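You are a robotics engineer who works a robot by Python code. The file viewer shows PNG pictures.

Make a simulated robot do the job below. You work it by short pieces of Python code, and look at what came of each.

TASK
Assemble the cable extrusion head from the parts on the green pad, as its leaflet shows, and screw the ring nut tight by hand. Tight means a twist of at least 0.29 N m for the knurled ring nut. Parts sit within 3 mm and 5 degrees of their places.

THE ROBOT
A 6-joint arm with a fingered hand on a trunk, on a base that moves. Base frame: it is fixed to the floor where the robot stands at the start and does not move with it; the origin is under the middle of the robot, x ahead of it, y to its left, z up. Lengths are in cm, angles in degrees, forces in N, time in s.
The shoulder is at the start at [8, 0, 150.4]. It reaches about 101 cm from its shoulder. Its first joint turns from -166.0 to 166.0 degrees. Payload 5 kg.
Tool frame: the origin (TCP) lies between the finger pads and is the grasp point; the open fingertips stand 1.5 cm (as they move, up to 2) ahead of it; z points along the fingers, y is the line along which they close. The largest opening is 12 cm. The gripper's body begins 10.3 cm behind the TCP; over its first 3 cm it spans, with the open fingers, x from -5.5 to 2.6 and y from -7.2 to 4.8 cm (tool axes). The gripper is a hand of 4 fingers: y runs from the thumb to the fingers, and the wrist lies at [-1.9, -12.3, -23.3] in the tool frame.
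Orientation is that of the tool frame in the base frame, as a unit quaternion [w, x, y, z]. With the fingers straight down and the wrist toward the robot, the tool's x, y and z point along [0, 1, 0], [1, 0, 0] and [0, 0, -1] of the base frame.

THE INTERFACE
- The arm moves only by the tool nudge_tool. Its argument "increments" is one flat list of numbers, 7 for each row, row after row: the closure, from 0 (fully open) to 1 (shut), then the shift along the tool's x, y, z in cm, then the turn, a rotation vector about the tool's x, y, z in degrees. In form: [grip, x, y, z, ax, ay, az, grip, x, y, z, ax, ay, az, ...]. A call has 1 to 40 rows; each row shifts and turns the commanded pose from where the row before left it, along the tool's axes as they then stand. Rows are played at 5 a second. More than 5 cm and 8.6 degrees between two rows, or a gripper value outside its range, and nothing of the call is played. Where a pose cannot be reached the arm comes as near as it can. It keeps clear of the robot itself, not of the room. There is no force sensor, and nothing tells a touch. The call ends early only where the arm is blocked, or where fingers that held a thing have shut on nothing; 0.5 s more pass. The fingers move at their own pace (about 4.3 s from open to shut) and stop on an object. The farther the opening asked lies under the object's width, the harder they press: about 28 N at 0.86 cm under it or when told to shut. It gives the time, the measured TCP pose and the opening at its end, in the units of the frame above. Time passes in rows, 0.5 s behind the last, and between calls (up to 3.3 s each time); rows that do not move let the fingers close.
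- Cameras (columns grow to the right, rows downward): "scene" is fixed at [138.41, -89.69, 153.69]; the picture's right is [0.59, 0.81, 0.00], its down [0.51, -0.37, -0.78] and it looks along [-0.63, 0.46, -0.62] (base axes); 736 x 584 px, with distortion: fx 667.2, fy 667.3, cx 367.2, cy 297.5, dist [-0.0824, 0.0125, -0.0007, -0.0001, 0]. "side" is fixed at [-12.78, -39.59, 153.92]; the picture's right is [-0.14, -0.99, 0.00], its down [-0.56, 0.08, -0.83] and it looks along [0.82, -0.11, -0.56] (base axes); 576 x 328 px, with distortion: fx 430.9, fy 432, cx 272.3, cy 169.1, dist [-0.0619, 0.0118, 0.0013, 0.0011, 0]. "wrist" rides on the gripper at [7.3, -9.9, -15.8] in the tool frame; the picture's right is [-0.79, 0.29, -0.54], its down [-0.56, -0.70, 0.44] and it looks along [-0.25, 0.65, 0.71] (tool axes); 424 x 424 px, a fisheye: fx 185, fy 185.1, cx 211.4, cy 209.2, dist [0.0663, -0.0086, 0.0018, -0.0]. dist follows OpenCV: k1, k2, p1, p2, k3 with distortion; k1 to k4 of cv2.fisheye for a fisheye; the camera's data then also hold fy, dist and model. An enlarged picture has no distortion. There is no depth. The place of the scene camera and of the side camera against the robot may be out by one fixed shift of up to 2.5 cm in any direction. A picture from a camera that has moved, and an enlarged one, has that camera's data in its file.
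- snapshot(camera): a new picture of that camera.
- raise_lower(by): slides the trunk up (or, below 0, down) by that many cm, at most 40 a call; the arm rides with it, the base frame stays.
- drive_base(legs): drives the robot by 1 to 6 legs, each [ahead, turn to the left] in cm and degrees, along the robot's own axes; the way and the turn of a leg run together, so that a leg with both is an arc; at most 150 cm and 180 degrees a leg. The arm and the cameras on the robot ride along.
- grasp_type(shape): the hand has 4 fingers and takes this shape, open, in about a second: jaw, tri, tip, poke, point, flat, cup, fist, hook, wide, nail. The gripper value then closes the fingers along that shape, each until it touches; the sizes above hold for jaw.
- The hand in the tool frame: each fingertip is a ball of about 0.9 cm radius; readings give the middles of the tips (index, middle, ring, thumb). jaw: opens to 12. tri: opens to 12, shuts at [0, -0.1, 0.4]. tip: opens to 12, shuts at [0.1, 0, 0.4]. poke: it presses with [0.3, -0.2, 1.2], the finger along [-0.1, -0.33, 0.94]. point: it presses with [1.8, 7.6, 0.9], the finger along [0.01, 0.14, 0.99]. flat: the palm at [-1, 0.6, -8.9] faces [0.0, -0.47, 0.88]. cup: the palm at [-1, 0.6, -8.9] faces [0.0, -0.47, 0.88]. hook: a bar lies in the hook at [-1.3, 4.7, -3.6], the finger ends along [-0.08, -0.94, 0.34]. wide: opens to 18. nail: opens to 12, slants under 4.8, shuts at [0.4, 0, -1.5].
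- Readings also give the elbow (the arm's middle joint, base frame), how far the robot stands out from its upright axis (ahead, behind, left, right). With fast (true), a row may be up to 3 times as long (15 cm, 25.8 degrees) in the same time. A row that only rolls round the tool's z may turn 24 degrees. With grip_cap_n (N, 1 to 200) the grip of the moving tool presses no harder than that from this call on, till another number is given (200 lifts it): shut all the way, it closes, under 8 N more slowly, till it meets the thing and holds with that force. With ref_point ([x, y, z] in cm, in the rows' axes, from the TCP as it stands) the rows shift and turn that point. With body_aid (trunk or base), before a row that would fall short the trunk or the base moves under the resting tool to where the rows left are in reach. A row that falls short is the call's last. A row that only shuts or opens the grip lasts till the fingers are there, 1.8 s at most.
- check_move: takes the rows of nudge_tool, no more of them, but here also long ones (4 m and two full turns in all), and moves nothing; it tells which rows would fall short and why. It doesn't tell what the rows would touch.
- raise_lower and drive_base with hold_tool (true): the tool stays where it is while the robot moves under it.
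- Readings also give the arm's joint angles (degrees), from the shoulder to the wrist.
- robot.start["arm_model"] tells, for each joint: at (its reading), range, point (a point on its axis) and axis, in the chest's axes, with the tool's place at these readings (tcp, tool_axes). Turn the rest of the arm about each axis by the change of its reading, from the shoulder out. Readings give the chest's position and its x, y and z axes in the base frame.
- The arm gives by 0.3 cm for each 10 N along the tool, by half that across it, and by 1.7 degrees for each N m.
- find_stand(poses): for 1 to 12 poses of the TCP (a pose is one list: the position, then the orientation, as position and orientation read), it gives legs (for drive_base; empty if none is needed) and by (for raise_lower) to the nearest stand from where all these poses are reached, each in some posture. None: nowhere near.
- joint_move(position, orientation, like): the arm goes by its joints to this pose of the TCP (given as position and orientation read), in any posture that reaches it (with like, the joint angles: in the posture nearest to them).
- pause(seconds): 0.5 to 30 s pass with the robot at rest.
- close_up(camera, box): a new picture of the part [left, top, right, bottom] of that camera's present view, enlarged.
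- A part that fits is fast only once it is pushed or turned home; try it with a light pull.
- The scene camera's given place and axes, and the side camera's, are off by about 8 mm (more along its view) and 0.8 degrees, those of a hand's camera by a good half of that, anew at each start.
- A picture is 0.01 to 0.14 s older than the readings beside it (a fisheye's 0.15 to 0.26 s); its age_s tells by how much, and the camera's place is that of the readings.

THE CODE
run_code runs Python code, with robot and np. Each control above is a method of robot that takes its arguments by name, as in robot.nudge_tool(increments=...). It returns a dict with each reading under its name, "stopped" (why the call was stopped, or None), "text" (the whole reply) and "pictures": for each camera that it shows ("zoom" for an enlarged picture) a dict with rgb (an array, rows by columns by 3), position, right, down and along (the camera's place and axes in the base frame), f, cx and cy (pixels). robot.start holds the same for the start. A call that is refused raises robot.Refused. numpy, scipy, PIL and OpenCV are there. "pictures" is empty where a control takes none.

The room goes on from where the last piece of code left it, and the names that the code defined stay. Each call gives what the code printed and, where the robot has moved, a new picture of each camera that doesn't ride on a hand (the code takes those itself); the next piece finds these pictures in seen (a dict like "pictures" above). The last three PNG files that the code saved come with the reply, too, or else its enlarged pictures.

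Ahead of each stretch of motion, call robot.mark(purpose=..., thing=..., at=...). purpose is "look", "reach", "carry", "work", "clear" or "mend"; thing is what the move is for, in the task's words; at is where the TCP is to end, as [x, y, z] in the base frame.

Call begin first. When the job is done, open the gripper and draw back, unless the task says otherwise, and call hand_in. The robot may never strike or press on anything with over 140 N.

Request:
begin()

```text
The code runs in /workdir/runs/start0.
clock: 0.0
position: [16.68, -57.15, 110.4]
orientation: [0.0, 0.707, 0.707, 0.0]
grip_width: 11.96
shape: jaw
fingertips: [[0.86, 6.79, 0.41], [-1.48, 6.91, 0.58], [-3.59, 6.93, 0.03], [-0.01, -6.94, 0.18]]
joint angles: [93.5, 37.3, 0.0, 82.2, 41.6, -115.2, -73.7]
elbow: [6.36, -27.57, 120.37]
trunk travel left (down, up): [-78.3, 5.7]
robot x, y, heading: [0.04, -0.1, 0.0]
stands out: [29.6, 29.6, 33.8, 64.3]
chest position: [0.02, -0.11, 150.36]
chest axes: [[1.0, 0.0, 0.0], [0.0, 1.0, 0.0002], [0.0, -0.0002, 1.0]]
at 0 s; pictures: scene, side
```

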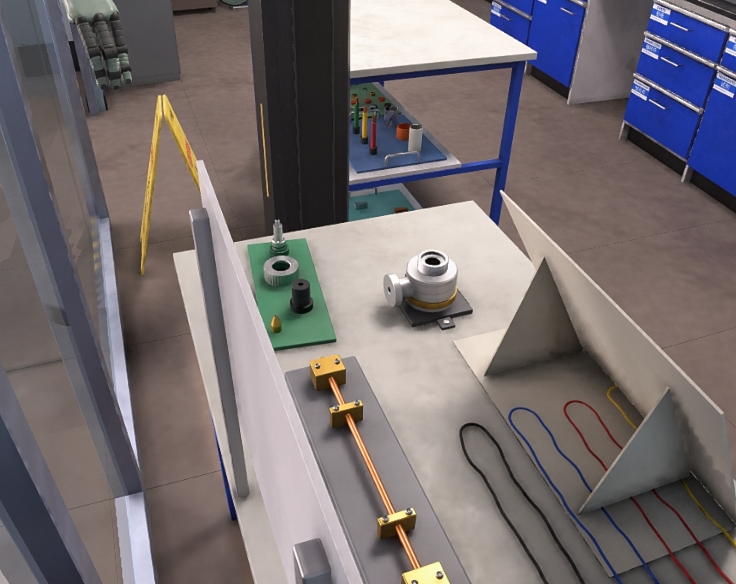

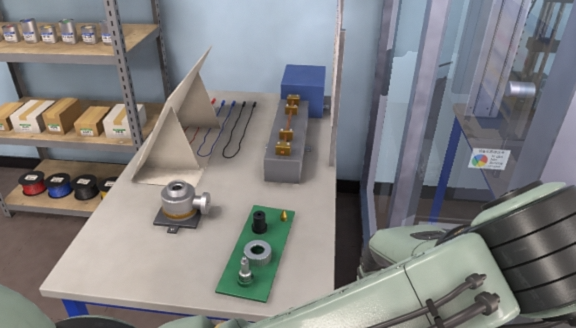

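```python
from PIL import Image
import cv2
print(robot.start.keys())
for k,v in robot.start.items():
    if k not in('pictures',): print(k,v)
def save(p,name):
    Image.fromarray(np.asarray(p['rgb']).astype(np.uint8)).save(name)
r=robot.close_up(camera='scene',box=[230,200,380,360]); z1=r['pictures']['zoom']; save(z1,'a.png'); print({k:v for k,v in z1.items() if k!='rgb'}, z1['rgb'].shape)
r=robot.close_up(camera='scene',box=[370,225,490,345]); z2=r['pictures']['zoom']; save(z2,'b.png')
r=robot.close_up(camera='side',box=[140,160,320,310]); z3=r['pictures']['zoom']; save(z3,'c.png')
```

```text
dict_keys(['stopped', 'text', 'clock', 'position', 'orientation', 'grip_width', 'shape', 'fingertips', 'joint angles', 'elbow', 'trunk travel left (down, up)', 'robot x, y, heading', 'stands out', 'chest position', 'chest axes', 'pictures', 'arm_model'])
stopped None
text clock: 0.0
position: [16.68, -57.15, 110.4]
orientation: [0.0, 0.707, 0.707, 0.0]
grip_width: 11.96
shape: jaw
fingertips: [[0.86, 6.79, 0.41], [-1.48, 6.91, 0.58], [-3.59, 6.93, 0.03], [-0.01, -6.94, 0.18]]
joint angles: [93.5, 37.3, 0.0, 82.2, 41.6, -115.2, -73.7]
elbow: [6.36, -27.57, 120.37]
trunk travel left (down, up): [-78.3, 5.7]
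robot x, y, heading: [0.04, -0.1, 0.0]
stands out: [29.6, 29.6, 33.8, 64.3]
chest position: [0.02, -0.11, 150.36]
chest axes: [[1.0, 0.0, 0.0], [0.0, 1.0, 0.0002], [0.0, -0.0002, 1.0]]
clock 0.0
position [16.68, -57.15, 110.4]
orientation [0.0, 0.707, 0.707, 0.0]
grip_width 11.96
shape jaw
fingertips [[0.86, 6.79, 0.41], [-1.48, 6.91, 0.58], [-3.59, 6.93, 0.03], [-0.01, -6.94, 0.18]]
joint angles [93.5, 37.3, 0.0, 82.2, 41.6, -115.2, -73.7]
elbow [6.36, -27.57, 120.37]
trunk travel left (down, up) [-78.3, 5.7]
robot x, y, heading [0.04, -0.1, 0.0]
stands out [29.6, 29.6, 33.8, 64.3]
chest position [0.02, -0.11, 150.36]
chest axes [[1.0, 0.0, 0.0], [0.0, 1.0, 0.0002], [0.0, -0.0002, 1.0]]
arm_model {'at': [93.52, 37.33, 0.0, 82.15, 41.58, -115.17, -73.73], 'range': [[-164.0, 164.0], [-66.0, 124.0], [0.0, 0.0], [2.0, 147.0], [-164.0, 164.0], [-115.0, 115.0], [-172.0, 172.0]], 'point': [[8.0, 0.03, 10.51], [8.0, 0.03, 0.01], [7.54, -7.36, -9.7], [6.29, -27.69, -30.01], [5.59, -39.04, -28.02], [4.36, -59.12, -16.64], [8.57, -59.12, -22.23]], 'axis': [[0.0, -0.0002, -1.0], [-0.9981, 0.0614, 0.0], [0.0, 0.0, 0.0], [-0.9981, 0.0614, 0.0], [-0.0535, -0.8687, 0.4924], [-0.7667, -0.2802, -0.5777], [0.6018, -0.0002, -0.7986]], 'slides': [False, False, False, False, False, False, False], 'tcp': [16.65, -57.18, -39.94], 'tool_axes': [[0.0001, 1.0, -0.0002], [1.0, -0.0001, 0.0], [0.0, -0.0002, -1.0]]}
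{'position': array([138.41, -89.69, 153.69]), 'right': array([0.5851, 0.8109, 0.    ]), 'down': array([ 0.5065, -0.3654, -0.781 ]), 'along': array([-0.6333,  0.457 , -0.6245]), 'f': 2417.6, 'cx': 594.5, 'cy': 354.8, 'age_s': 0.039} (582, 736, 3)
at 0 s; pictures: a.png, b.png, c.png
```

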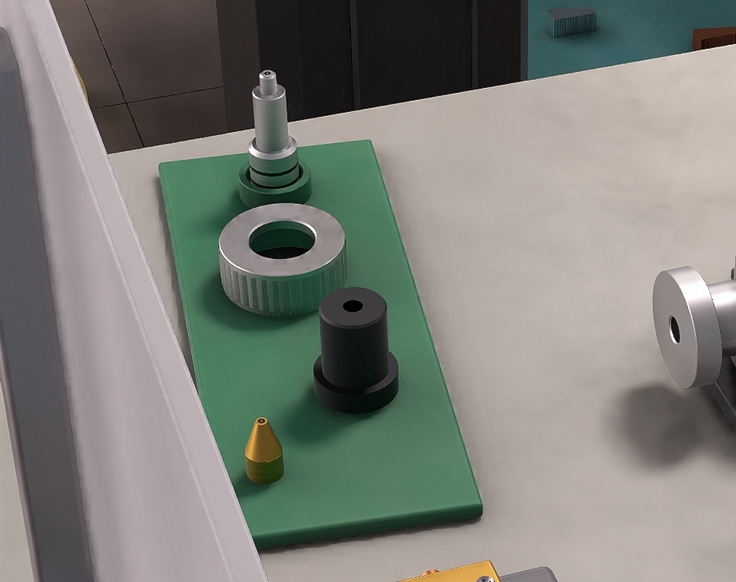

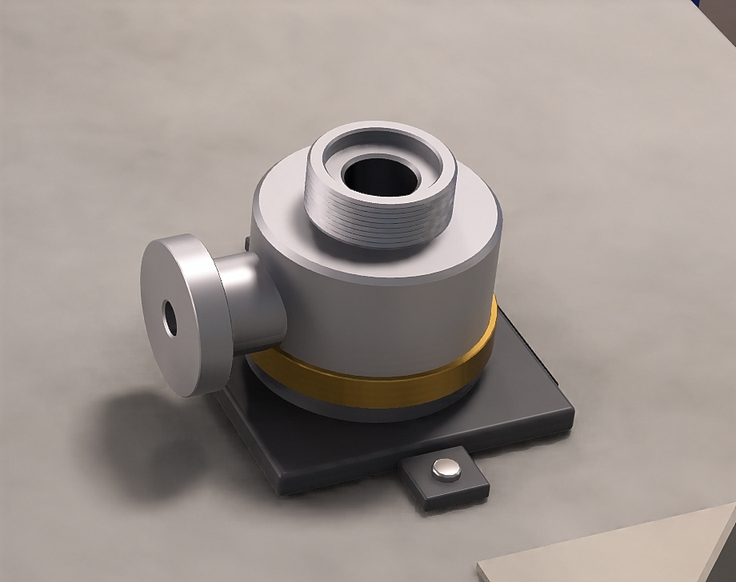

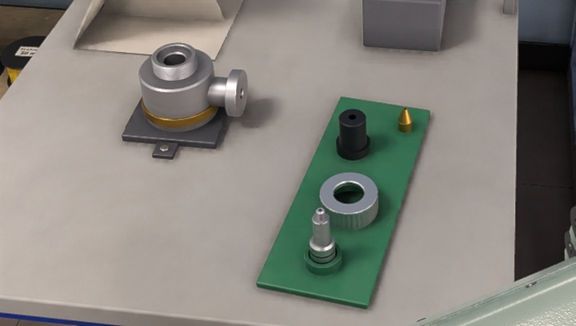

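```python
r=robot.snapshot(camera='wrist'); w=r['pictures']['wrist']; print({k:v for k,v in w.items() if k!='rgb'})
Image.fromarray(w['rgb']).resize((848,848),Image.LANCZOS).save('a.png')
r=robot.close_up(camera='side',box=[100,0,380,200]); save(r['pictures']['zoom'],'b.png')
r=robot.close_up(camera='side',box=[440,120,530,190]); save(r['pictures']['zoom'],'c.png')
print({k:v for k,v in robot.start['pictures']['scene'].items() if k!='rgb'})
print({k:v for k,v in robot.start['pictures']['side'].items() if k!='rgb'})
```

```text
{'position': array([  6.82, -49.89, 126.16]), 'right': array([ 0.2876, -0.7897,  0.5417]), 'down': array([-0.7008, -0.5591, -0.443 ]), 'along': array([ 0.6528, -0.2523, -0.7143]), 'f': 185.0, 'cx': 211.4, 'cy': 209.2, 'fy': 185.1, 'dist': array([ 0.0663, -0.0086,  0.0018, -0.    ]), 'model': 'fisheye', 'age_s': 0.253}
{'position': array([138.41, -89.69, 153.69]), 'right': array([0.5851, 0.8109, 0.    ]), 'down': array([ 0.5065, -0.3654, -0.781 ]), 'along': array([-0.6333,  0.457 , -0.6245]), 'f': 667.2, 'cx': 367.2, 'cy': 297.5, 'fy': 667.3, 'dist': array([-0.0824,  0.0125, -0.0007, -0.0001,  0.    ]), 'model': 'radial', 'age_s': 0.039}
{'position': array([-12.78, -39.59, 153.92]), 'right': array([-0.1358, -0.9907,  0.    ]), 'down': array([-0.5555,  0.0762, -0.828 ]), 'along': array([ 0.8203, -0.1125, -0.5607]), 'f': 430.9, 'cx': 272.3, 'cy': 169.1, 'fy': 432.0, 'dist': array([-0.0619,  0.0118,  0.0013,  0.0011,  0.    ]), 'model': 'radial', 'age_s': 0.047}
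at 0 s; pictures: a.png, b.png, c.png
```

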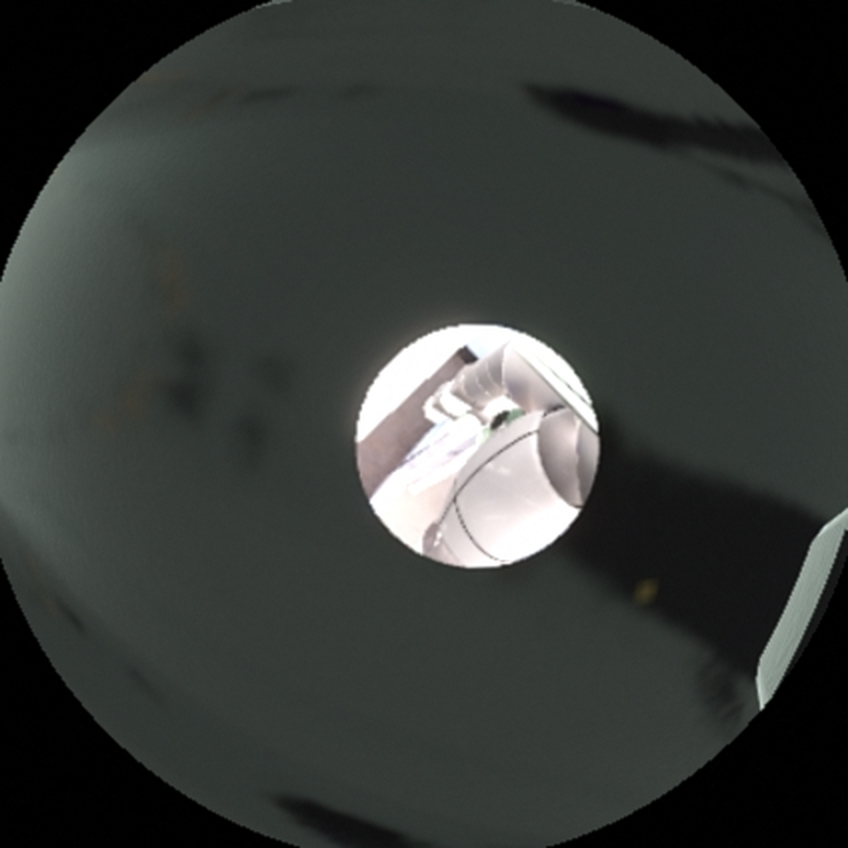

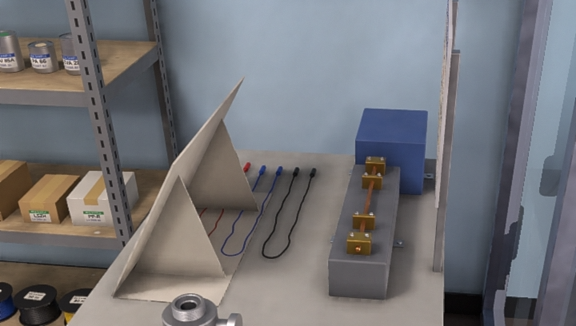

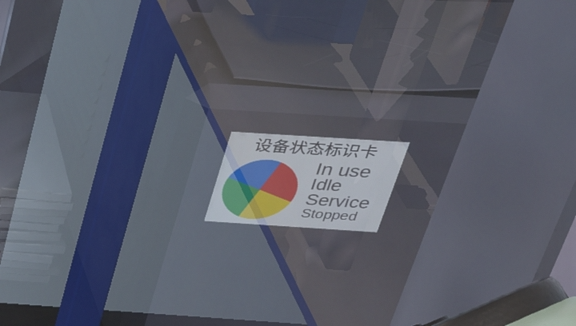

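```python
from scipy.spatial.transform import Rotation as Rot
def camR(p): return np.array([p['right'],p['down'],p['along']],float).T
def ray(p,u,v):
    m=p.get('model')
    K=np.array([[p['f'],0,p['cx']],[0,p.get('fy',p['f']),p['cy']],[0,0,1.]])
    pt=np.array([[[u,v]]],float)
    if m=='fisheye': x=cv2.fisheye.undistortPoints(pt,K,np.array(p['dist'],float))[0,0]
    elif m=='radial': x=cv2.undistortPoints(pt,K,np.array(p['dist'],float))[0,0]
    else: x=np.array([(u-p['cx'])/p['f'],(v-p['cy'])/p['f']])
    d=camR(p)@np.array([x[0],x[1],1]); return np.array(p['position'],float),d/np.linalg.norm(d)
def proj(p,X):
    X=np.atleast_2d(np.array(X,float)); c=(X-np.array(p['position']))@camR(p)
    m=p.get('model')
    K=np.array([[p['f'],0,p['cx']],[0,p.get('fy',p['f']),p['cy']],[0,0,1.]])
    if m=='fisheye':
        rr=np.hypot(c[:,0],c[:,1]); th=np.arctan2(rr,c[:,2]); k=p['dist']
        td=th*(1+k[0]*th**2+k[1]*th**4+k[2]*th**6+k[3]*th**8)
        return np.c_[K[0,0]*td*c[:,0]/rr+K[0,2],K[1,1]*td*c[:,1]/rr+K[1,2]]
    if m=='radial': return cv2.projectPoints(c,np.zeros(3),np.zeros(3),K,np.array(p['dist'],float))[0][:,0]
    return np.c_[K[0,0]*c[:,0]/c[:,2]+K[0,2],K[0,0]*c[:,1]/c[:,2]+K[1,2]]
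def tri(obs):
    A=np.zeros((3,3));b=np.zeros(3);rs=[]
    for p,u,v in obs:
        o,d=ray(p,u,v);M=np.eye(3)-np.outer(d,d);A+=M;b+=M@o;rs.append((o,M))
    X=np.linalg.solve(A,b)
    return X.round(2),[round(float(np.linalg.norm(M@(X-o))),2) for o,M in rs]
def onz(p,u,v,z):
    o,d=ray(p,u,v); return (o+d*(z-o[2])/d[2]).round(2)
S=robot.start['pictures']['scene'];D=robot.start['pictures']['side']
print('mandrel top',tri([(z1,267.5,73),(z3,320,210)]))
print('nut top',tri([(z1,282,238),(z3,349,192)]))
print('die top',tri([(z1,353,305),(z3,352.5,117)]))
print('tip top',tri([(z1,262,420),(z3,406,107)]))
print('body top',tri([(z2,382,161),(z3,174,55)]))
print('pad c',tri([(z1,160,163),(z3,367,305)]),tri([(z1,371,140),(z3,257,282)]),tri([(z1,483,505),(z3,341,97)]))
print('table corner',tri([(S,473,201),(D,40,289)]))
print('tri apex near',tri([(S,545,257),(D,170,107)]))
print('tri apex far',tri([(S,668,388),(D,198,76)]))
print('tri foot near',tri([(S,486,375),(D,200,171)]))
print('stand corner',tri([(S,453,341),(D,198,186)]))
```

```text
mandrel top (array([ 48.11, -43.13,  91.29]), [0.86, 0.86])
nut top (array([ 54.7, -46.5,  86.7]), [0.91, 0.91])
die top (array([ 63.65, -47.88,  88.9 ]), [0.9, 0.9])
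tip top (array([ 66.52, -54.23,  87.3 ]), [0.92, 0.92])
body top (array([ 73.38, -28.76,  91.8 ]), [0.86, 0.86])
pad c (array([ 42.49, -46.8 ,  84.33]), [0.91, 0.91]) (array([ 46.59, -36.8 ,  84.16]), [0.86, 0.86]) (array([ 73.29, -47.54,  83.95]), [0.96, 0.96])
table corner (array([52.68,  0.38, 82.64]), [0.81, 0.81])
tri apex near (array([ 93.57, -27.26, 103.04]), [0.82, 0.82])
tri apex far (array([117.63, -34.11, 102.03]), [0.45, 0.45])
tri foot near (array([ 92.01, -33.48,  83.04]), [0.82, 0.82])
stand corner (array([ 83.91, -32.98,  83.63]), [0.79, 0.79])
at 0 s; pictures: none, as the robot has not moved
```

```python
r=robot.close_up(camera='side',box=[290,0,390,100]); save(r['pictures']['zoom'],'a.png')
r=robot.close_up(camera='side',box=[110,90,230,200]); z4=r['pictures']['zoom']; save(z4,'b.png')
r=robot.close_up(camera='scene',box=[440,170,736,584]); z5=r['pictures']['zoom']; save(z5,'c.png')
for nm,(u,v) in dict(tc=(173,253),tc2=(473,201),edgeL=(262,583),edgeR=(535,275),post1=(242,495)).items(): print(nm,onz(S,u,v,82.6))
for nm,(u,v) in dict(tc=(40,289),tr=(334,296),tfar=(335,92),tfl=(205,90),st1=(131,181),st2=(198,186),post=(333,168)).items(): print(nm,onz(D,u,v,83.4))
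```

```text
tc [ 34.17 -59.4   82.6 ]
tc2 [53.06 -0.81 82.6 ]
edgeL [101.09 -77.34  82.6 ]
edgeR [78.68 -9.53 82.6 ]
post1 [ 89.31 -73.63  82.6 ]
tc [52.63  0.83 83.4 ]
tr [ 42.99 -59.96  83.4 ]
tfar [141.13 -85.89  83.4 ]
tfl [150.21 -34.59  83.4 ]
st1 [ 89.92 -13.37  83.4 ]
st2 [ 84.95 -32.25  83.4 ]
post [ 88.55 -71.45  83.4 ]
at 0 s; pictures: a.png, b.png, c.png
```

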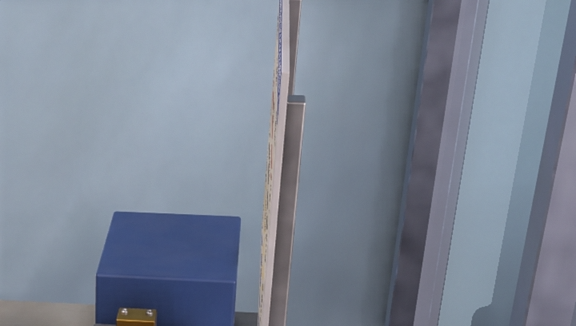

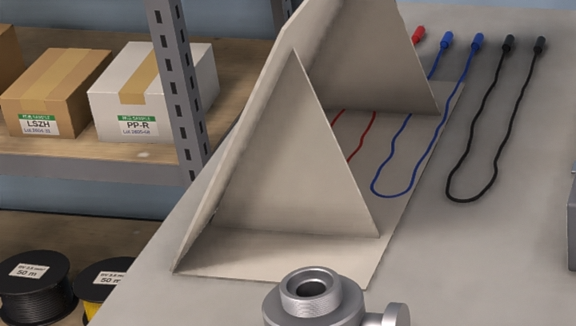

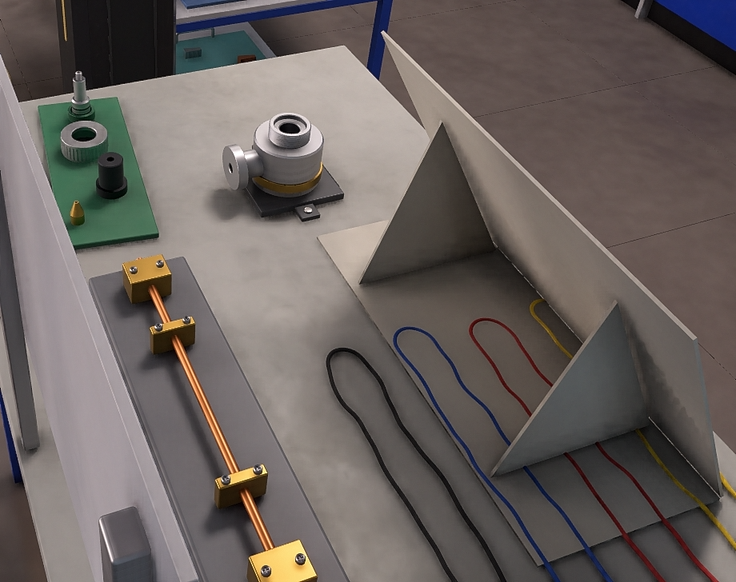

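```python
from scipy.optimize import least_squares
AM=robot.start['arm_model']
q0=np.array(AM['at']);PT=np.array(AM['point']);AX=np.array(AM['axis']);RG=np.array(AM['range'])
def fk(q,chest=np.array([0.02,-0.11,150.36])):
    R=np.eye(3);t=np.zeros(3);pts=[]
    for i in range(7):
        pts.append(R@PT[i]+t+chest)
        if i==2: continue
        Ri=Rot.from_rotvec(AX[i]/np.linalg.norm(AX[i])*np.radians(q[i]-q0[i])).as_matrix()
        t=R@(PT[i]-Ri@PT[i])+t;R=R@Ri
    return R@np.array(AM['tcp'])+t+chest,R@np.array(AM['tool_axes']).T,np.array(pts)
idx=[0,1,3,4,5,6]
def ik(p,R,qs,chest=np.array([0.02,-0.11,150.36])):
    def f(x):
        q=np.zeros(7);q[idx]=x;pp,RR,_=fk(q,chest)
        return np.r_[pp-p,30*Rot.from_matrix(RR@R.T).as_rotvec()]
    s=least_squares(f,np.clip(np.array(qs,float)[idx],RG[idx,0]+.01,RG[idx,1]-.01),bounds=(RG[idx,0],RG[idx,1]))
    q=np.zeros(7);q[idx]=s.x;return q,np.linalg.norm(s.fun)
R0=np.array([[0,1,0],[1,0,0],[0,0,-1.]]).T
def Rd(yaw,pitch=0,roll=0):
    return Rot.from_euler('z',yaw,degrees=True).as_matrix()@R0@Rot.from_euler('xy',[pitch,roll],degrees=True).as_matrix()
def q2R(q): return Rot.from_quat([q[1],q[2],q[3],q[0]]).as_matrix()
def R2q(R): x=Rot.from_matrix(R).as_quat(); return [x[3],x[0],x[1],x[2]]
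np.set_printoptions(precision=2,suppress=True,linewidth=160)
for nm,p in dict(body=(73.4,-28.8,93),mand=(48,-43,90),tip=(66.5,-54,86)).items():
  for dz in (0,-10):
    print(nm,dz)
    ch=np.array([0.02,-0.11,150.36+dz])
    for sgn in (1,-1):
        q=np.array([25,40,0,60,0,-60,-90.])
        for yaw in np.arange(-25,-25+sgn*181,sgn*30):
            q,e=ik(np.array(p),Rd(yaw),q,ch); print('  ',yaw,q.round(0),round(e,2))
            if e>1: break
```

```text
body 0
   -25 [ 25.  32.   0.  62.   0. -57.  -0.] 0.0
   5 [ 31.  38.   0.  51.  24. -60. -42.] 0.0
   35 [ 33.  58.   0.  12.  40. -60. -86.] 0.53
   65 [  33.   59.    0.   12.   37.  -74. -109.] 4.95
   -25 [ 25.  32.   0.  62.   0. -57.  -0.] 0.0
   -55 [ 19.  34.   0.  58. -23. -63.  41.] 0.0
   -85 [ 15.  44.   0.  39. -36. -73.  78.] 0.0
   -115 [ 14.  59.   0.  12. -37. -78. 111.] 2.71
body -10
   -25 [ 25.  34.   0.  76.   0. -72.  -0.] 0.0
   5 [ 31.  38.   0.  67.  21. -75. -36.] 0.0
   35 [ 34.  49.   0.  46.  34. -82. -69.] 0.0
   65 [  33.   66.    0.   12.   37.  -83. -104.] 2.13
   -25 [ 25.  34.   0.  76.   0. -72.  -0.] 0.0
   -55 [ 19.  35.   0.  73. -21. -78.  35.] 0.0
   -85 [ 15.  43.   0.  59. -34. -88.  67.] 0.0
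   -115 [ 14.  61.   0.  22. -36. -91. 103.] 0.0
   -145 [ 15.  67.   0.  12. -28. -98. 130.] 4.19
mand 0
   -25 [ 55.  15.   0.  84.  19. -67. -32.] 0.0
   5 [ 59.  23.   0.  71.  33. -78. -66.] 0.0
   35 [ 59.  35.   0.  52.  37. -90. -95.] 0.0
   65 [  56.   55.    0.   12.   31.  -88. -128.] 0.41
   95 [  52.   57.    0.   12.   19.  -96. -150.] 2.95
   -25 [ 55.  15.   0.  84.  19. -67. -32.] 0.0
   -55 [ 47.  12.   0.  88.  -5. -63.   9.] 0.0
   -85 [ 40.  15.   0.  84. -27. -73.  47.] 0.0
   -115 [ 35.  22.   0.  72. -36. -88.  79.] 0.0
   -145 [  35.   34.    0.   53.  -35. -100.  108.] 0.0
   -175 [ 37.  55.   0.  12. -24. -95. 141.] 0.18
   -205 [  42.   56.    0.   12.  -10. -100.  164.] 2.83
mand -10
   -25 [ 55.  17.   0.  97.  18. -82. -27.] 0.0
   5 [ 59.  25.   0.  86.  33. -92. -57.] 0.0
   35 [  59.   34.    0.   69.   38. -103.  -85.] 0.0
   65 [  56.   45.    0.   49.   34. -112. -113.] 0.0
   95 [  52.   59.    0.   21.   21. -111. -145.] 0.0
   125 [  47.   64.    0.   12.    5. -111. -172.] 0.73
   155 [  37.   67.    0.    2.   -9. -105. -172.] 11.13
   -25 [ 55.  17.   0.  97.  18. -82. -27.] 0.0
   -55 [ 47.  15.   0. 101.  -5. -79.   7.] 0.0
   -85 [ 40.  17.   0.  98. -25. -87.  40.] 0.0
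   -115 [  35.   24.    0.   87.  -37. -101.   69.] 0.0
   -145 [  35.   34.    0.   70.  -38. -113.   97.] 0.0
   -175 [  38.   51.    0.   37.  -27. -115.  132.] 2.02
tip 0
   -25 [ 47.  53.   0.  12.  25. -29. -39.] 4.37
   -25 [ 47.  53.   0.  12.  25. -29. -39.] 4.37
tip -10
   -25 [ 47.  60.   0.  12.  21. -39. -35.] 0.21
   5 [ 50.  61.   0.  12.  37. -52. -73.] 3.76
   -25 [ 47.  60.   0.  12.  21. -39. -35.] 0.21
   -55 [ 42.  64.   0.   2. -15. -32.  23.] 0.76
   -85 [ 37.  60.   0.  12. -35. -50.  65.] 0.86
   -115 [ 35.  61.   0.  12. -39. -66.  94.] 4.7
at 0 s; pictures: none, as the robot has not moved
```

```python
from scipy.spatial.transform import Slerp
ST=dict(p=np.array(robot.start['position'],float),R=q2R(robot.start['orientation']),g=0.0,last=robot.start)
def rows_from(poses):
    p,R=ST['p'].copy(),ST['R'].copy();out=[]
    for pp,RR,g in poses:
        out+= [float(np.clip(g,0,1))]+list(map(float,R.T@(pp-p)))+list(map(float,np.degrees(Rot.from_matrix(R.T@RR).as_rotvec())))
        p,R=pp,RR
    return out
def path(wps,v=3.5,w=6.5,blend=3.0,ramp=3):
    # wps: (p,R,g[,v]); rounded corners, eased ends
    P=[ST['p']]+[np.array(a[0],float) for a in wps];RR=[ST['R']]+[a[1] for a in wps];G=[ST['g']]+[a[2] for a in wps]
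    V=[a[3] if len(a)>3 else v for a in wps]
    T=[0]
    for i in range(len(wps)):
        d=np.linalg.norm(P[i+1]-P[i]);a=np.degrees(Rot.from_matrix(RR[i].T@RR[i+1]).magnitude())
        T.append(T[-1]+max(d/V[i],a/w,abs(G[i+1]-G[i])/0.047,0.2))
    T=np.array(T);P=np.array(P)
    Q=Rot.from_matrix(np.array(RR)).as_quat()
    for i in range(1,len(Q)):
        if Q[i]@Q[i-1]<0:Q[i]*=-1
    X=np.c_[P,Q,G];n=int(np.ceil(T[-1]+ramp));out=[]
    for t in np.linspace(0,T[-1]+ramp,n+1)[1:]:
        ts=np.clip(np.linspace(t-ramp,t,15),0,T[-1])
        x=np.array([np.interp(ts,T,X[:,k]).mean() for k in range(8)])
        out.append((x[:3],Rot.from_quat(x[3:7]).as_matrix(),x[7]))
    return out
def show(r):
    ST['last']=r
    R=q2R(r['orientation'])
    print('t',r['clock'],'pos',r['position'],'err',(np.array(r['position'])-ST['p']).round(2),'rot err',np.degrees(Rot.from_matrix(ST['R'].T@R).as_rotvec()).round(2),'w',r['grip_width'],'stopped',r['stopped'])
    print('  q',r['joint angles'],'tips',r['fingertips'],'chest',r['chest position'])
def play(poses,**kw):
    for i in range(0,len(poses),40):
        ps=poses[i:i+40]
        r=robot.nudge_tool(increments=rows_from(ps),**kw)
        ST['p'],ST['R'],ST['g']=np.array(ps[-1][0],float),ps[-1][1],ps[-1][2]
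        show(r)
        if r['stopped']: print(r['text']);break
    return r
def chk(poses):
    print(len(poses),robot.check_move(increments=rows_from(poses[:40]))['text'])
def zoom(cam,box,name=None):
    r=robot.close_up(camera=cam,box=[int(round(b)) for b in box]);z=r['pictures']['zoom']
    if name: save(z,name)
    return z
def wrist(name='w.png'):
    w=robot.snapshot(camera='wrist')['pictures']['wrist']
    if name: Image.fromarray(w['rgb']).resize((848,848),Image.LANCZOS).save(name)
    return w
ps=path([((52,-28,113),Rd(-30),0)])
chk(ps)
robot.mark(purpose='look',thing='leaflet',at=[52,-28,113])
r=play(ps);print(r['text']);print(r['pictures'].keys())
w1=wrist();r1=r
```

```text
17 every row is in reach
fingertips at the last pose, as now bent (base frame): [[58.3, -30.8, 112.6], [57.3, -32.7, 112.5], [56.2, -34.6, 113.0], [46.0, -24.6, 112.8]]
t 3.9 pos [52.0, -28.07, 112.98] err [ 0.   -0.07 -0.02] rot err [-0.1  -0.06  0.25] w 11.99 stopped None
  q [36.0, 16.8, 0.0, 123.8, 3.6, -103.6, -3.8] tips [[0.86, 6.79, 0.41], [-1.48, 6.91, 0.58], [-3.59, 6.93, 0.03], [-0.05, -6.95, 0.21]] chest [0.03, -0.09, 150.36]
clock: 3.9
position: [52.0, -28.07, 112.98]
orientation: [0.001, 0.867, 0.498, 0.0]
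grip_width: 11.99
shape: jaw
fingertips: [[0.86, 6.79, 0.41], [-1.48, 6.91, 0.58], [-3.59, 6.93, 0.03], [-0.05, -6.95, 0.21]]
joint angles: [36.0, 16.8, 0.0, 123.8, 3.6, -103.6, -3.8]
elbow: [20.62, -9.15, 112.56]
joints allow a turn about the tool's z of: [50.0, -50.0]
trunk travel left (down, up): [-78.3, 5.7]
robot x, y, heading: [0.04, -0.1, 0.0]
stands out: [59.8, 29.6, 33.8, 36.4]
chest position: [0.03, -0.09, 150.36]
chest axes: [[1.0, 0.0, -0.0001], [0.0, 1.0, 0.0001], [0.0001, -0.0001, 1.0]]
dict_keys([])
at 4 s; pictures: scene, side, w.png
```

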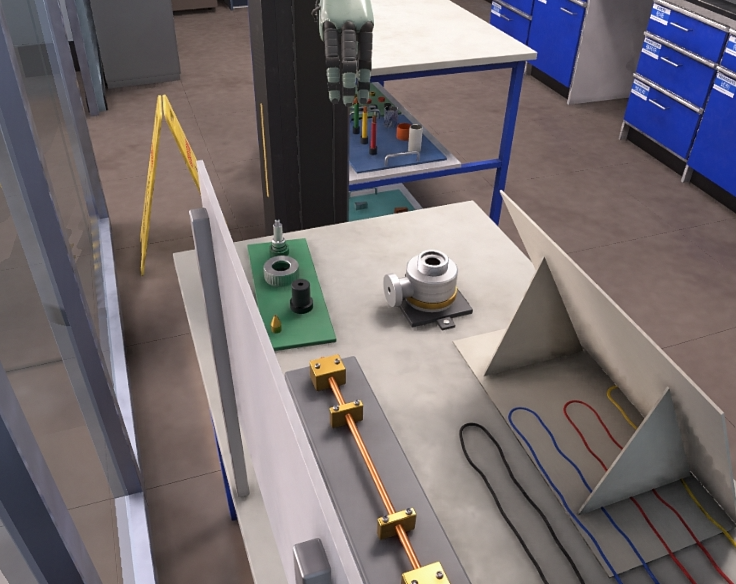

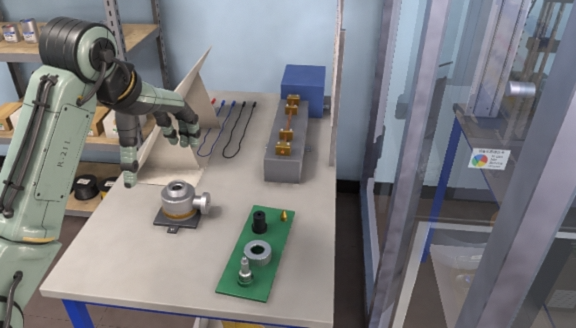

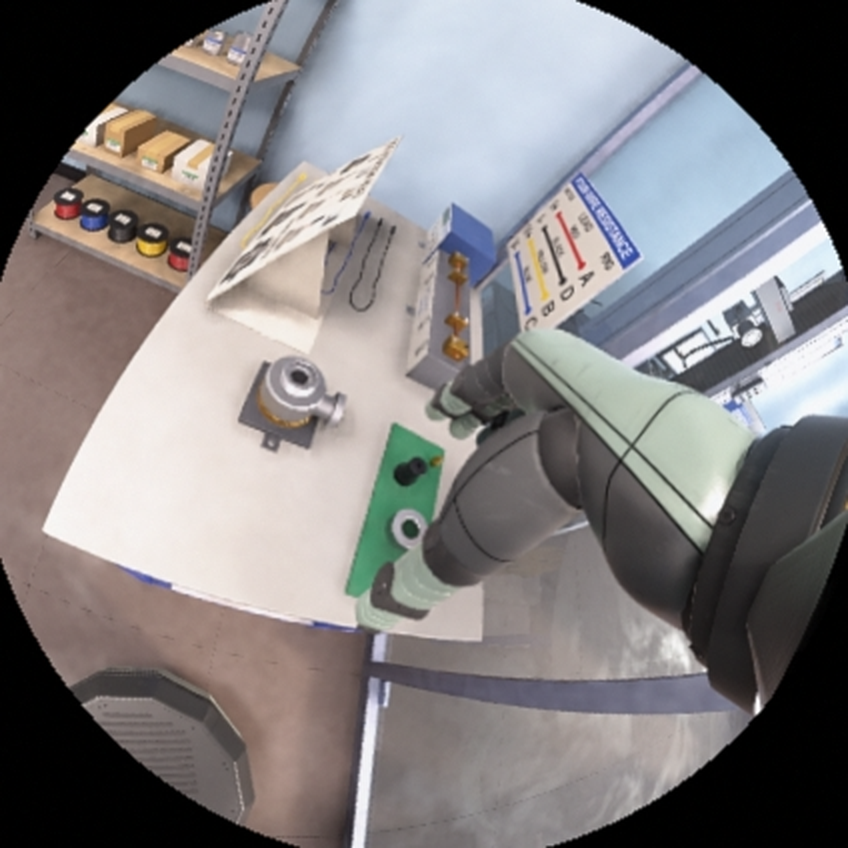

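```python
L1=zoom('wrist',[100,60,205,165]);print({k:v for k,v in L1.items() if k!='rgb'},L1['rgb'].shape)
def big(p,name,s=2): Image.fromarray(p['rgb']).resize((int(p['rgb'].shape[1]*s),int(p['rgb'].shape[0]*s)),Image.LANCZOS).save(name)
big(L1,'a.png')
wb1=zoom('wrist',[110,162,181,233]);big(wb1,'b.png')
wp1=zoom('wrist',[168,208,239,279]);big(wp1,'c.png')
```

```text
{'position': array([ 47.18, -16.67, 128.76]), 'right': array([-0.15, -0.83,  0.54]), 'down': array([-0.89, -0.13, -0.44]), 'along': array([ 0.44, -0.55, -0.71]), 'f': 478.0, 'cx': 422.1, 'cy': 540.0, 'age_s': 0.256} (424, 424, 3)
at 4 s; pictures: a.png, b.png, c.png
```

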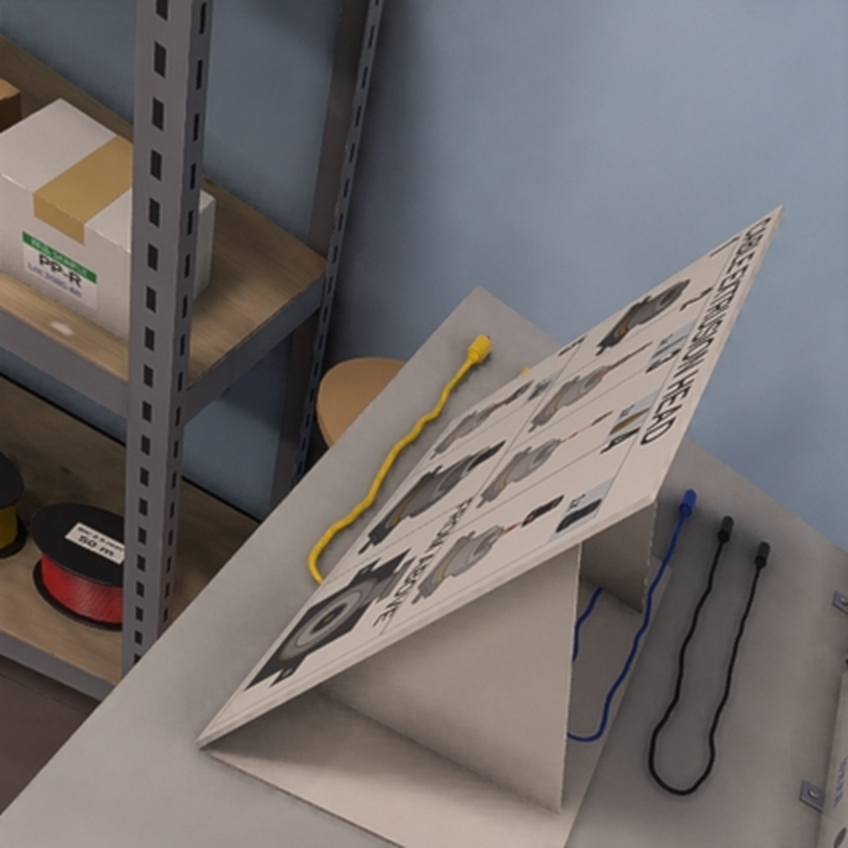

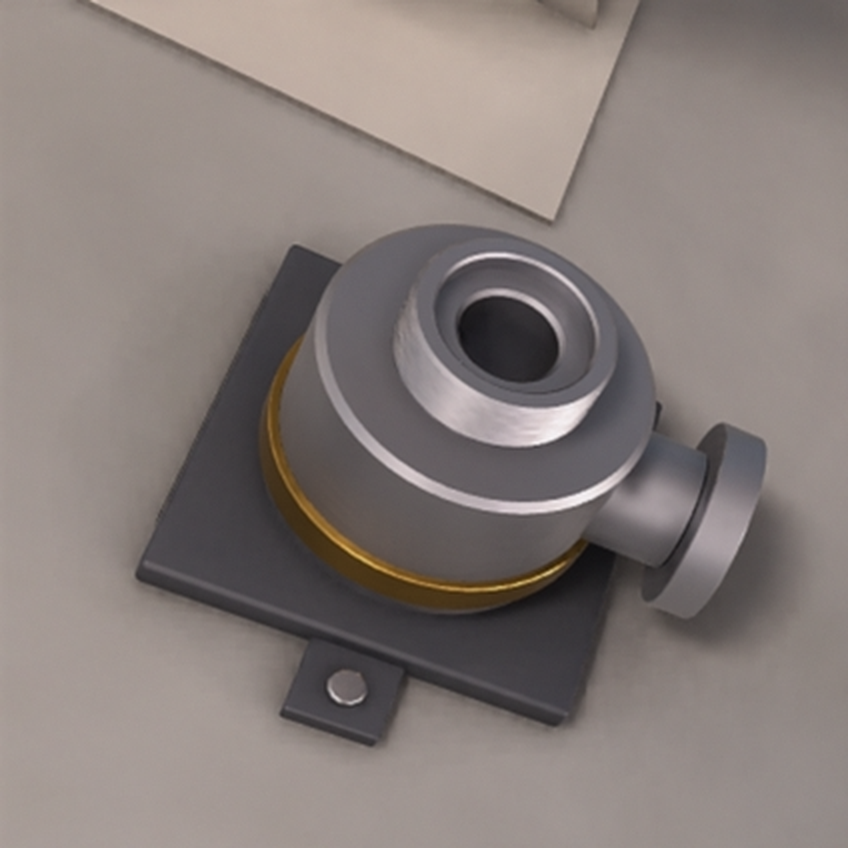

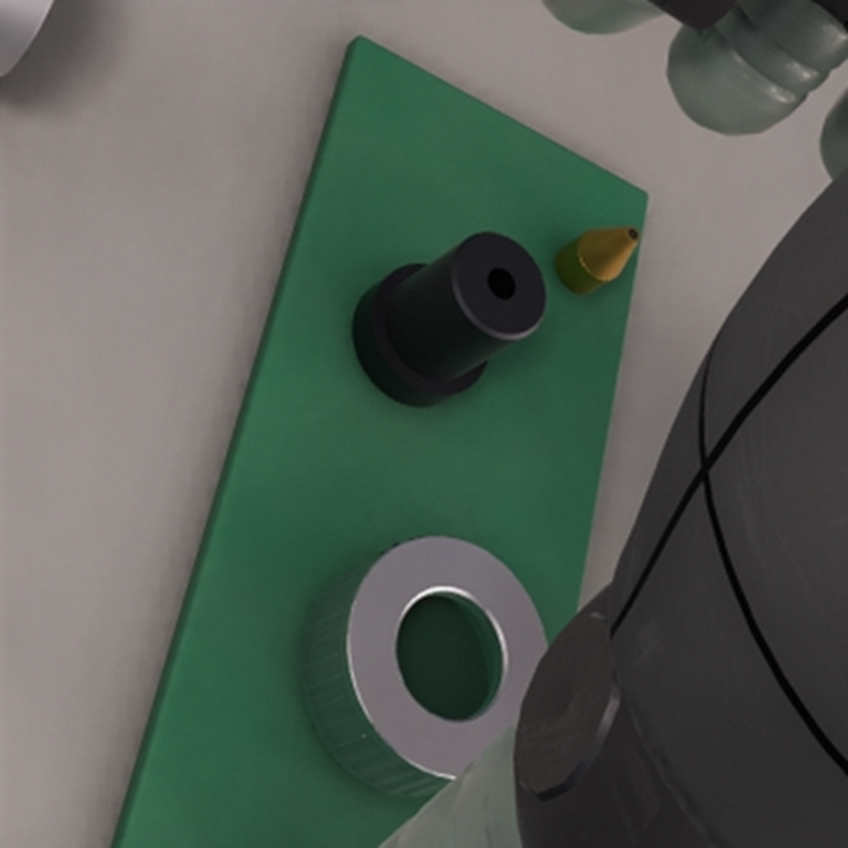

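```python
def norm(p,u,v): return [(u-p['cx'])/p['f'],(v-p['cy'])/p['f']]
cn=np.float32([norm(L1,779/2,206/2),norm(L1,651/2,496/2),norm(L1,198/2,741/2),norm(L1,484/2,400/2)])
tiles=[]
for bx in [(170,62,204,96),(150,75,184,109),(160,88,194,122),(135,88,169,122),(135,105,169,139),(115,105,149,139),(100,122,134,156)]:
    z=zoom('wrist',bx);tiles.append(z);print(z['f'],z['cx'],z['cy'])
# mosaic in normalised coordinates
F=1600;x0,y0=-0.70,-0.94
Wm,Hm=1040,980
acc=np.zeros((Hm,Wm,3));wt=np.zeros((Hm,Wm))
for z in tiles:
    s=F/z['f'];M=np.array([[s,0,-z['cx']*s-x0*F],[0,s,-z['cy']*s-y0*F]])
    m=cv2.warpAffine(np.pad(np.ones((416,416)),4),M,(Wm,Hm))
    acc+=cv2.warpAffine(z['rgb'].astype(float),M,(Wm,Hm),flags=cv2.INTER_CUBIC)*m[...,None];wt+=m
mos=(acc/np.maximum(wt,1e-6)[...,None]).clip(0,255).astype(np.uint8)
Image.fromarray(mos).save('a.png')
```

```text
1414.1 438.4 1387.9
1472.6 628.0 1296.2
1581.7 546.8 1211.1
1536.2 782.3 1205.7
1581.7 780.8 1042.6
1581.7 990.7 1066.1
1581.7 1135.7 900.7
at 4 s; pictures: a.png
```

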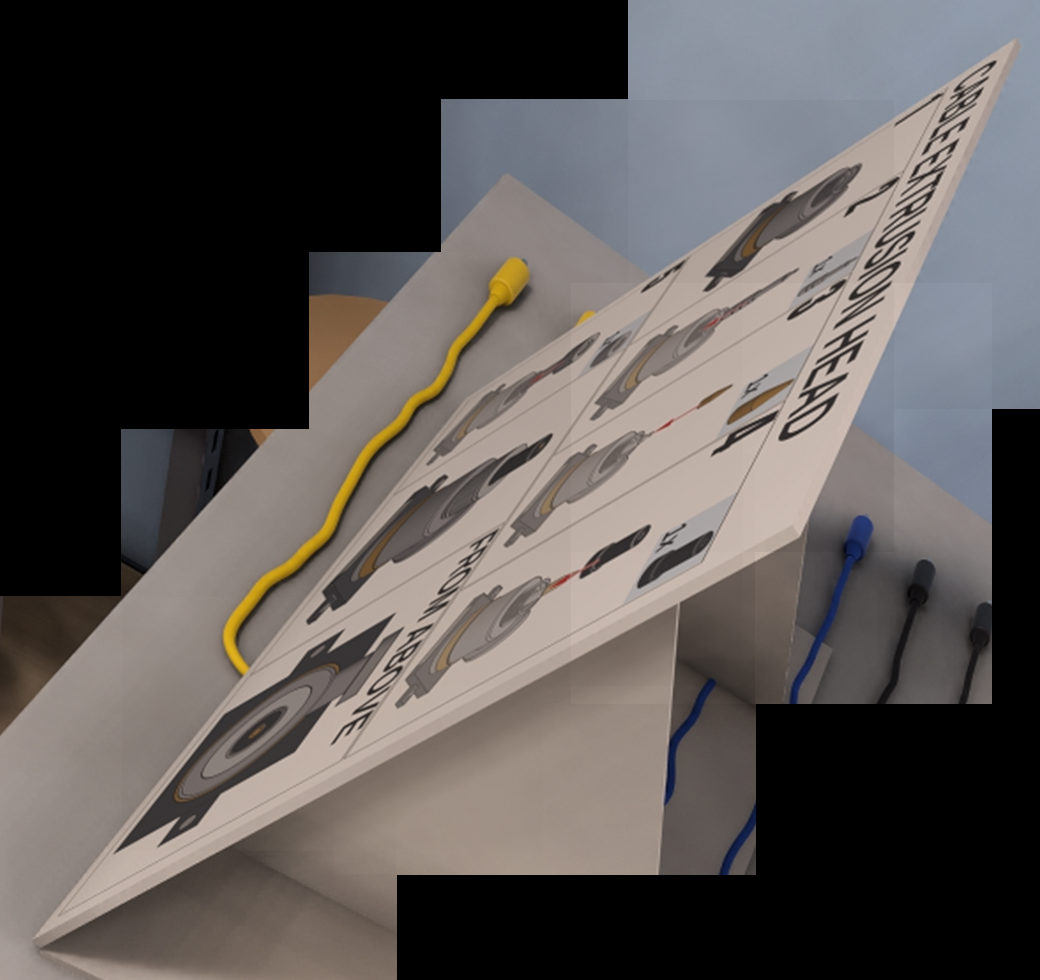

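```python
src=np.float32([[1014,39],[793,526],[33,939],[467,396]])
H=cv2.getPerspectiveTransform(src,np.float32([[0,0],[1400,0],[1400,1050],[0,1050]]))
flat=cv2.warpPerspective(mos,H,(1400,1050),flags=cv2.INTER_CUBIC)
Image.fromarray(flat).save('a.png')
```

```text
at 4 s; pictures: a.png
```

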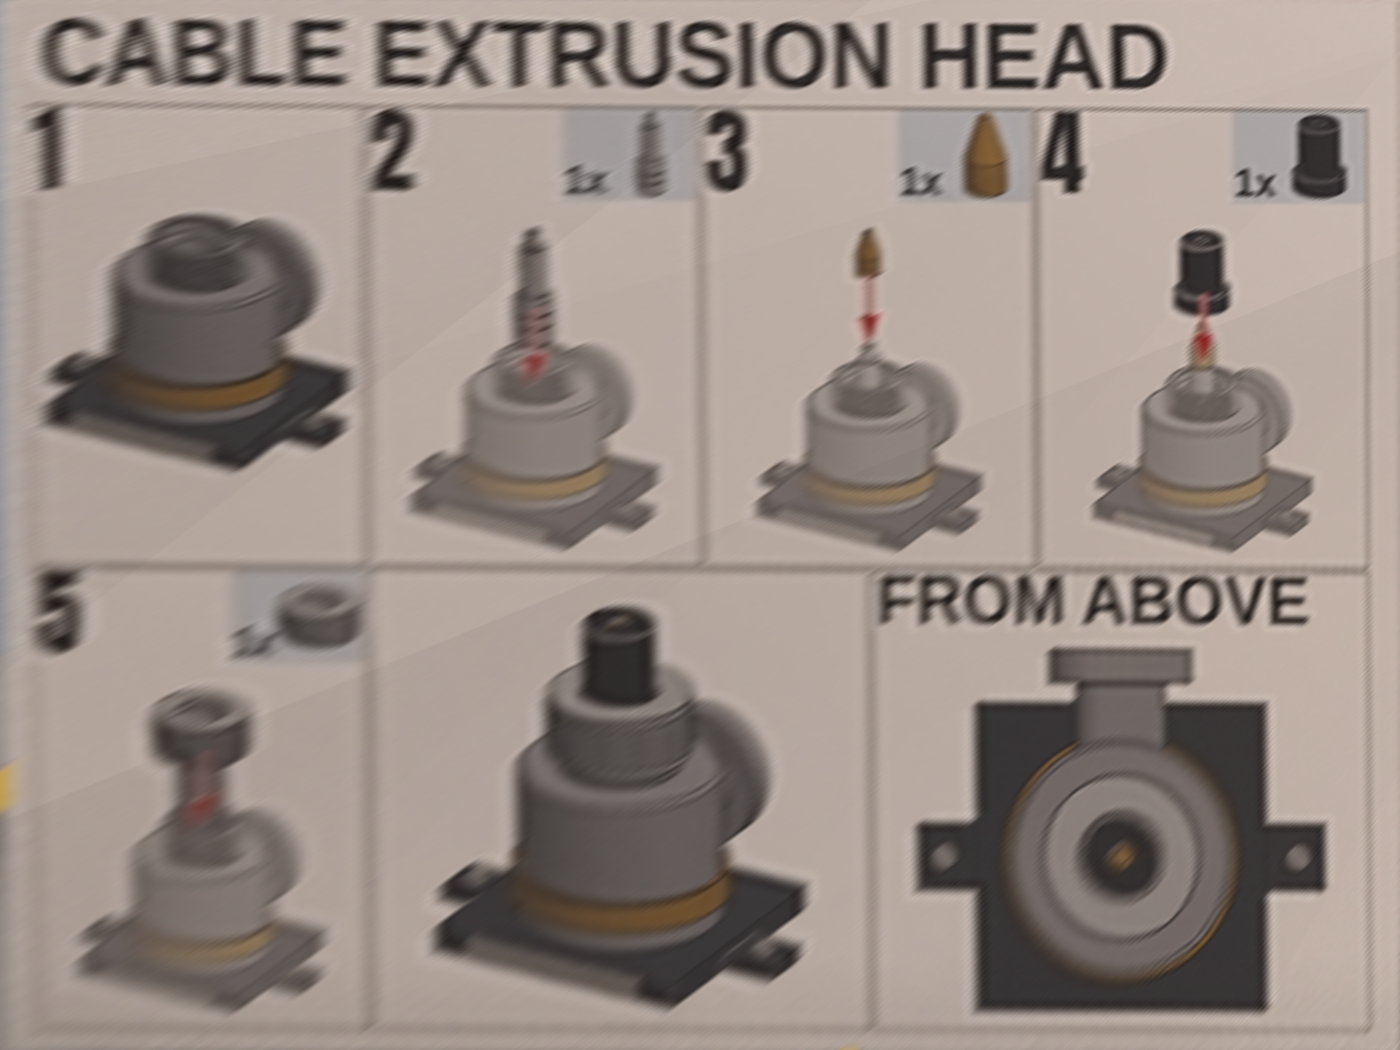

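```python
def pose(r): return np.array(r['position'],float),q2R(r['orientation'])
def tipsW(r):
    p,R=pose(r);return p+np.array(r['fingertips'])@R.T
def zat(cam,X,half,name=None,base=None):
    b=base or {'scene':S,'side':D}.get(cam) or wrist(None)
    u,v=proj(b,X)[0];h,w=b['rgb'].shape[:2]
    hx=half;hy=half*h/w
    u=np.clip(u,hx,w-hx);v=np.clip(v,hy,h-hy)
    z=zoom(cam,[u-hx,v-hy,u+hx,v+hy]);z['cam']=cam;z['tool']=pose(ST['last'])
    if name: big(z,name,1 if cam=='scene' else 2)
    return z
T1=tipsW(r1);print(T1)
hs1=zat('scene',T1.mean(0),50,'a.png');hd1=zat('side',T1.mean(0)+[0,1.5,0],55,'b.png');hw1=zat('wrist',T1[:2].mean(0),35,'c.png')
for z,s in((hs1,1),(hd1,2),(hw1,2)): print(proj(z,T1)*s,z['f'])
```

```text
[[ 58.3  -30.75 112.58]
 [ 57.22 -32.83 112.41]
 [ 56.18 -34.66 112.97]
 [ 45.97 -24.61 112.76]]
[[470.6  355.05]
 [362.7  368.97]
 [264.16 348.31]
 [372.22 119.63]] 4806.9
[[685.61 216.01]
 [800.91 246.23]
 [899.67 242.66]
 [246.7  632.57]] 2213.4
[[ 338.26  364.5 ]
 [ 491.24  480.46]
 [ 660.68  560.32]
 [ -46.68 1756.03]] 1087.6
at 4 s; pictures: a.png, b.png, c.png
```

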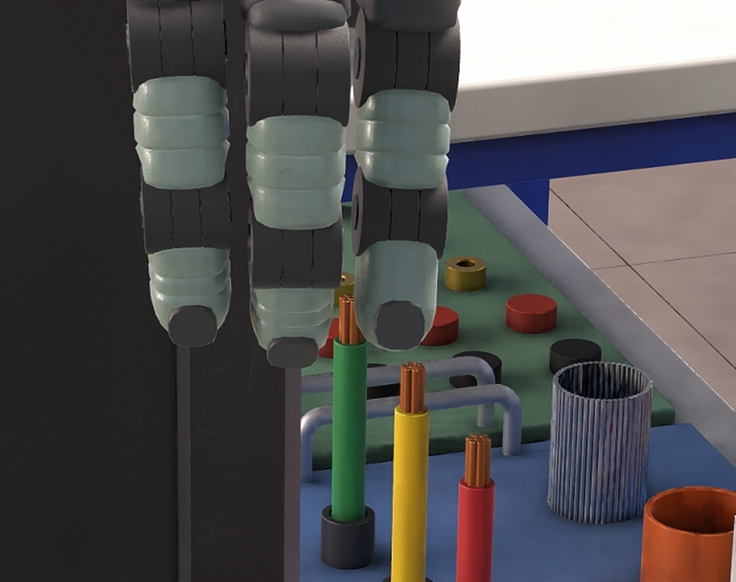

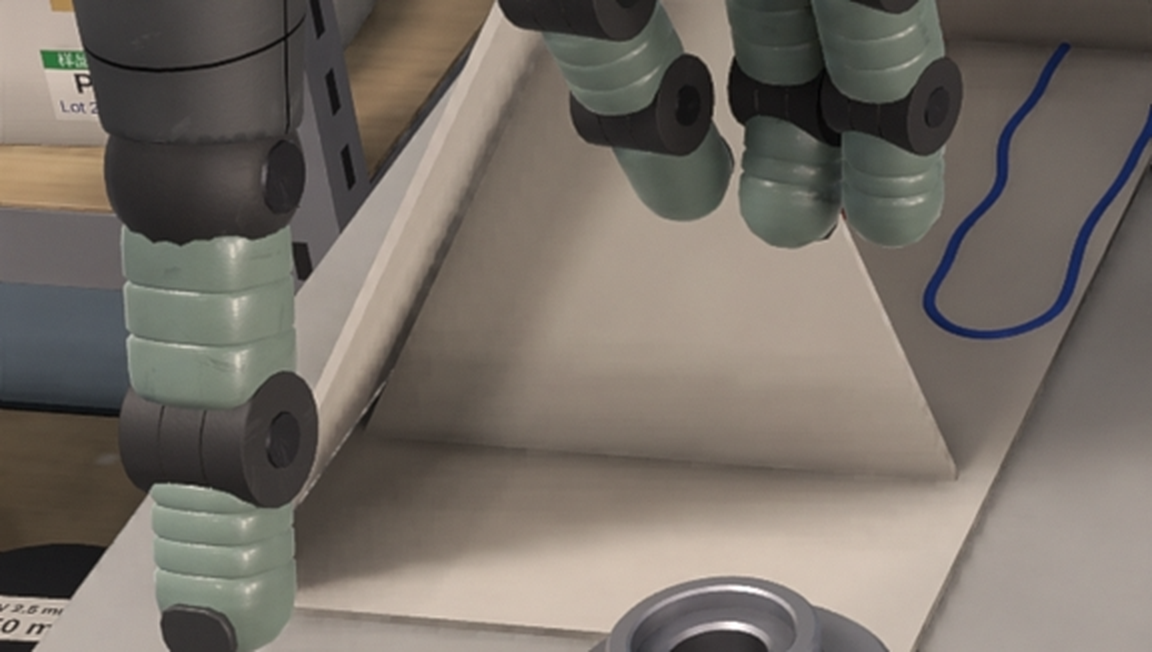

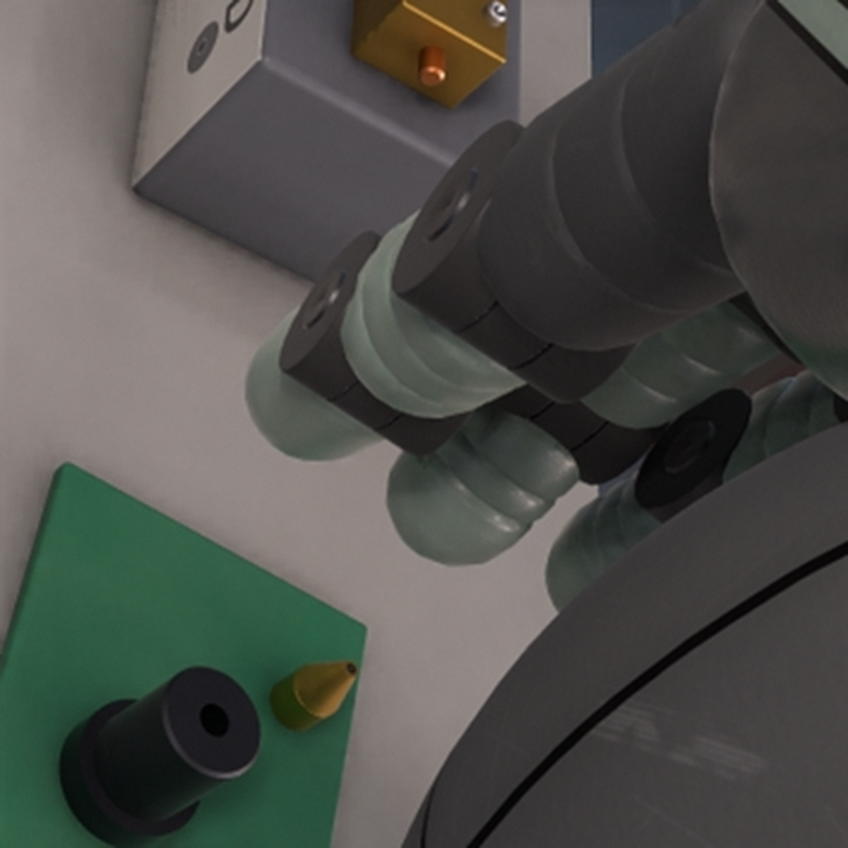

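```python
sm=zat('scene',[48.1,-43.1,87],50,'a.png')
sd=zat('scene',[65,-51,86],50,'b.png')
sb=zat('scene',[73.4,-29.3,88],56,'c.png')
print(sm['f'],sd['f'],sb['f'])
```

```text
4881.5 4889.8 4349.4
at 4 s; pictures: a.png, b.png, c.png
```

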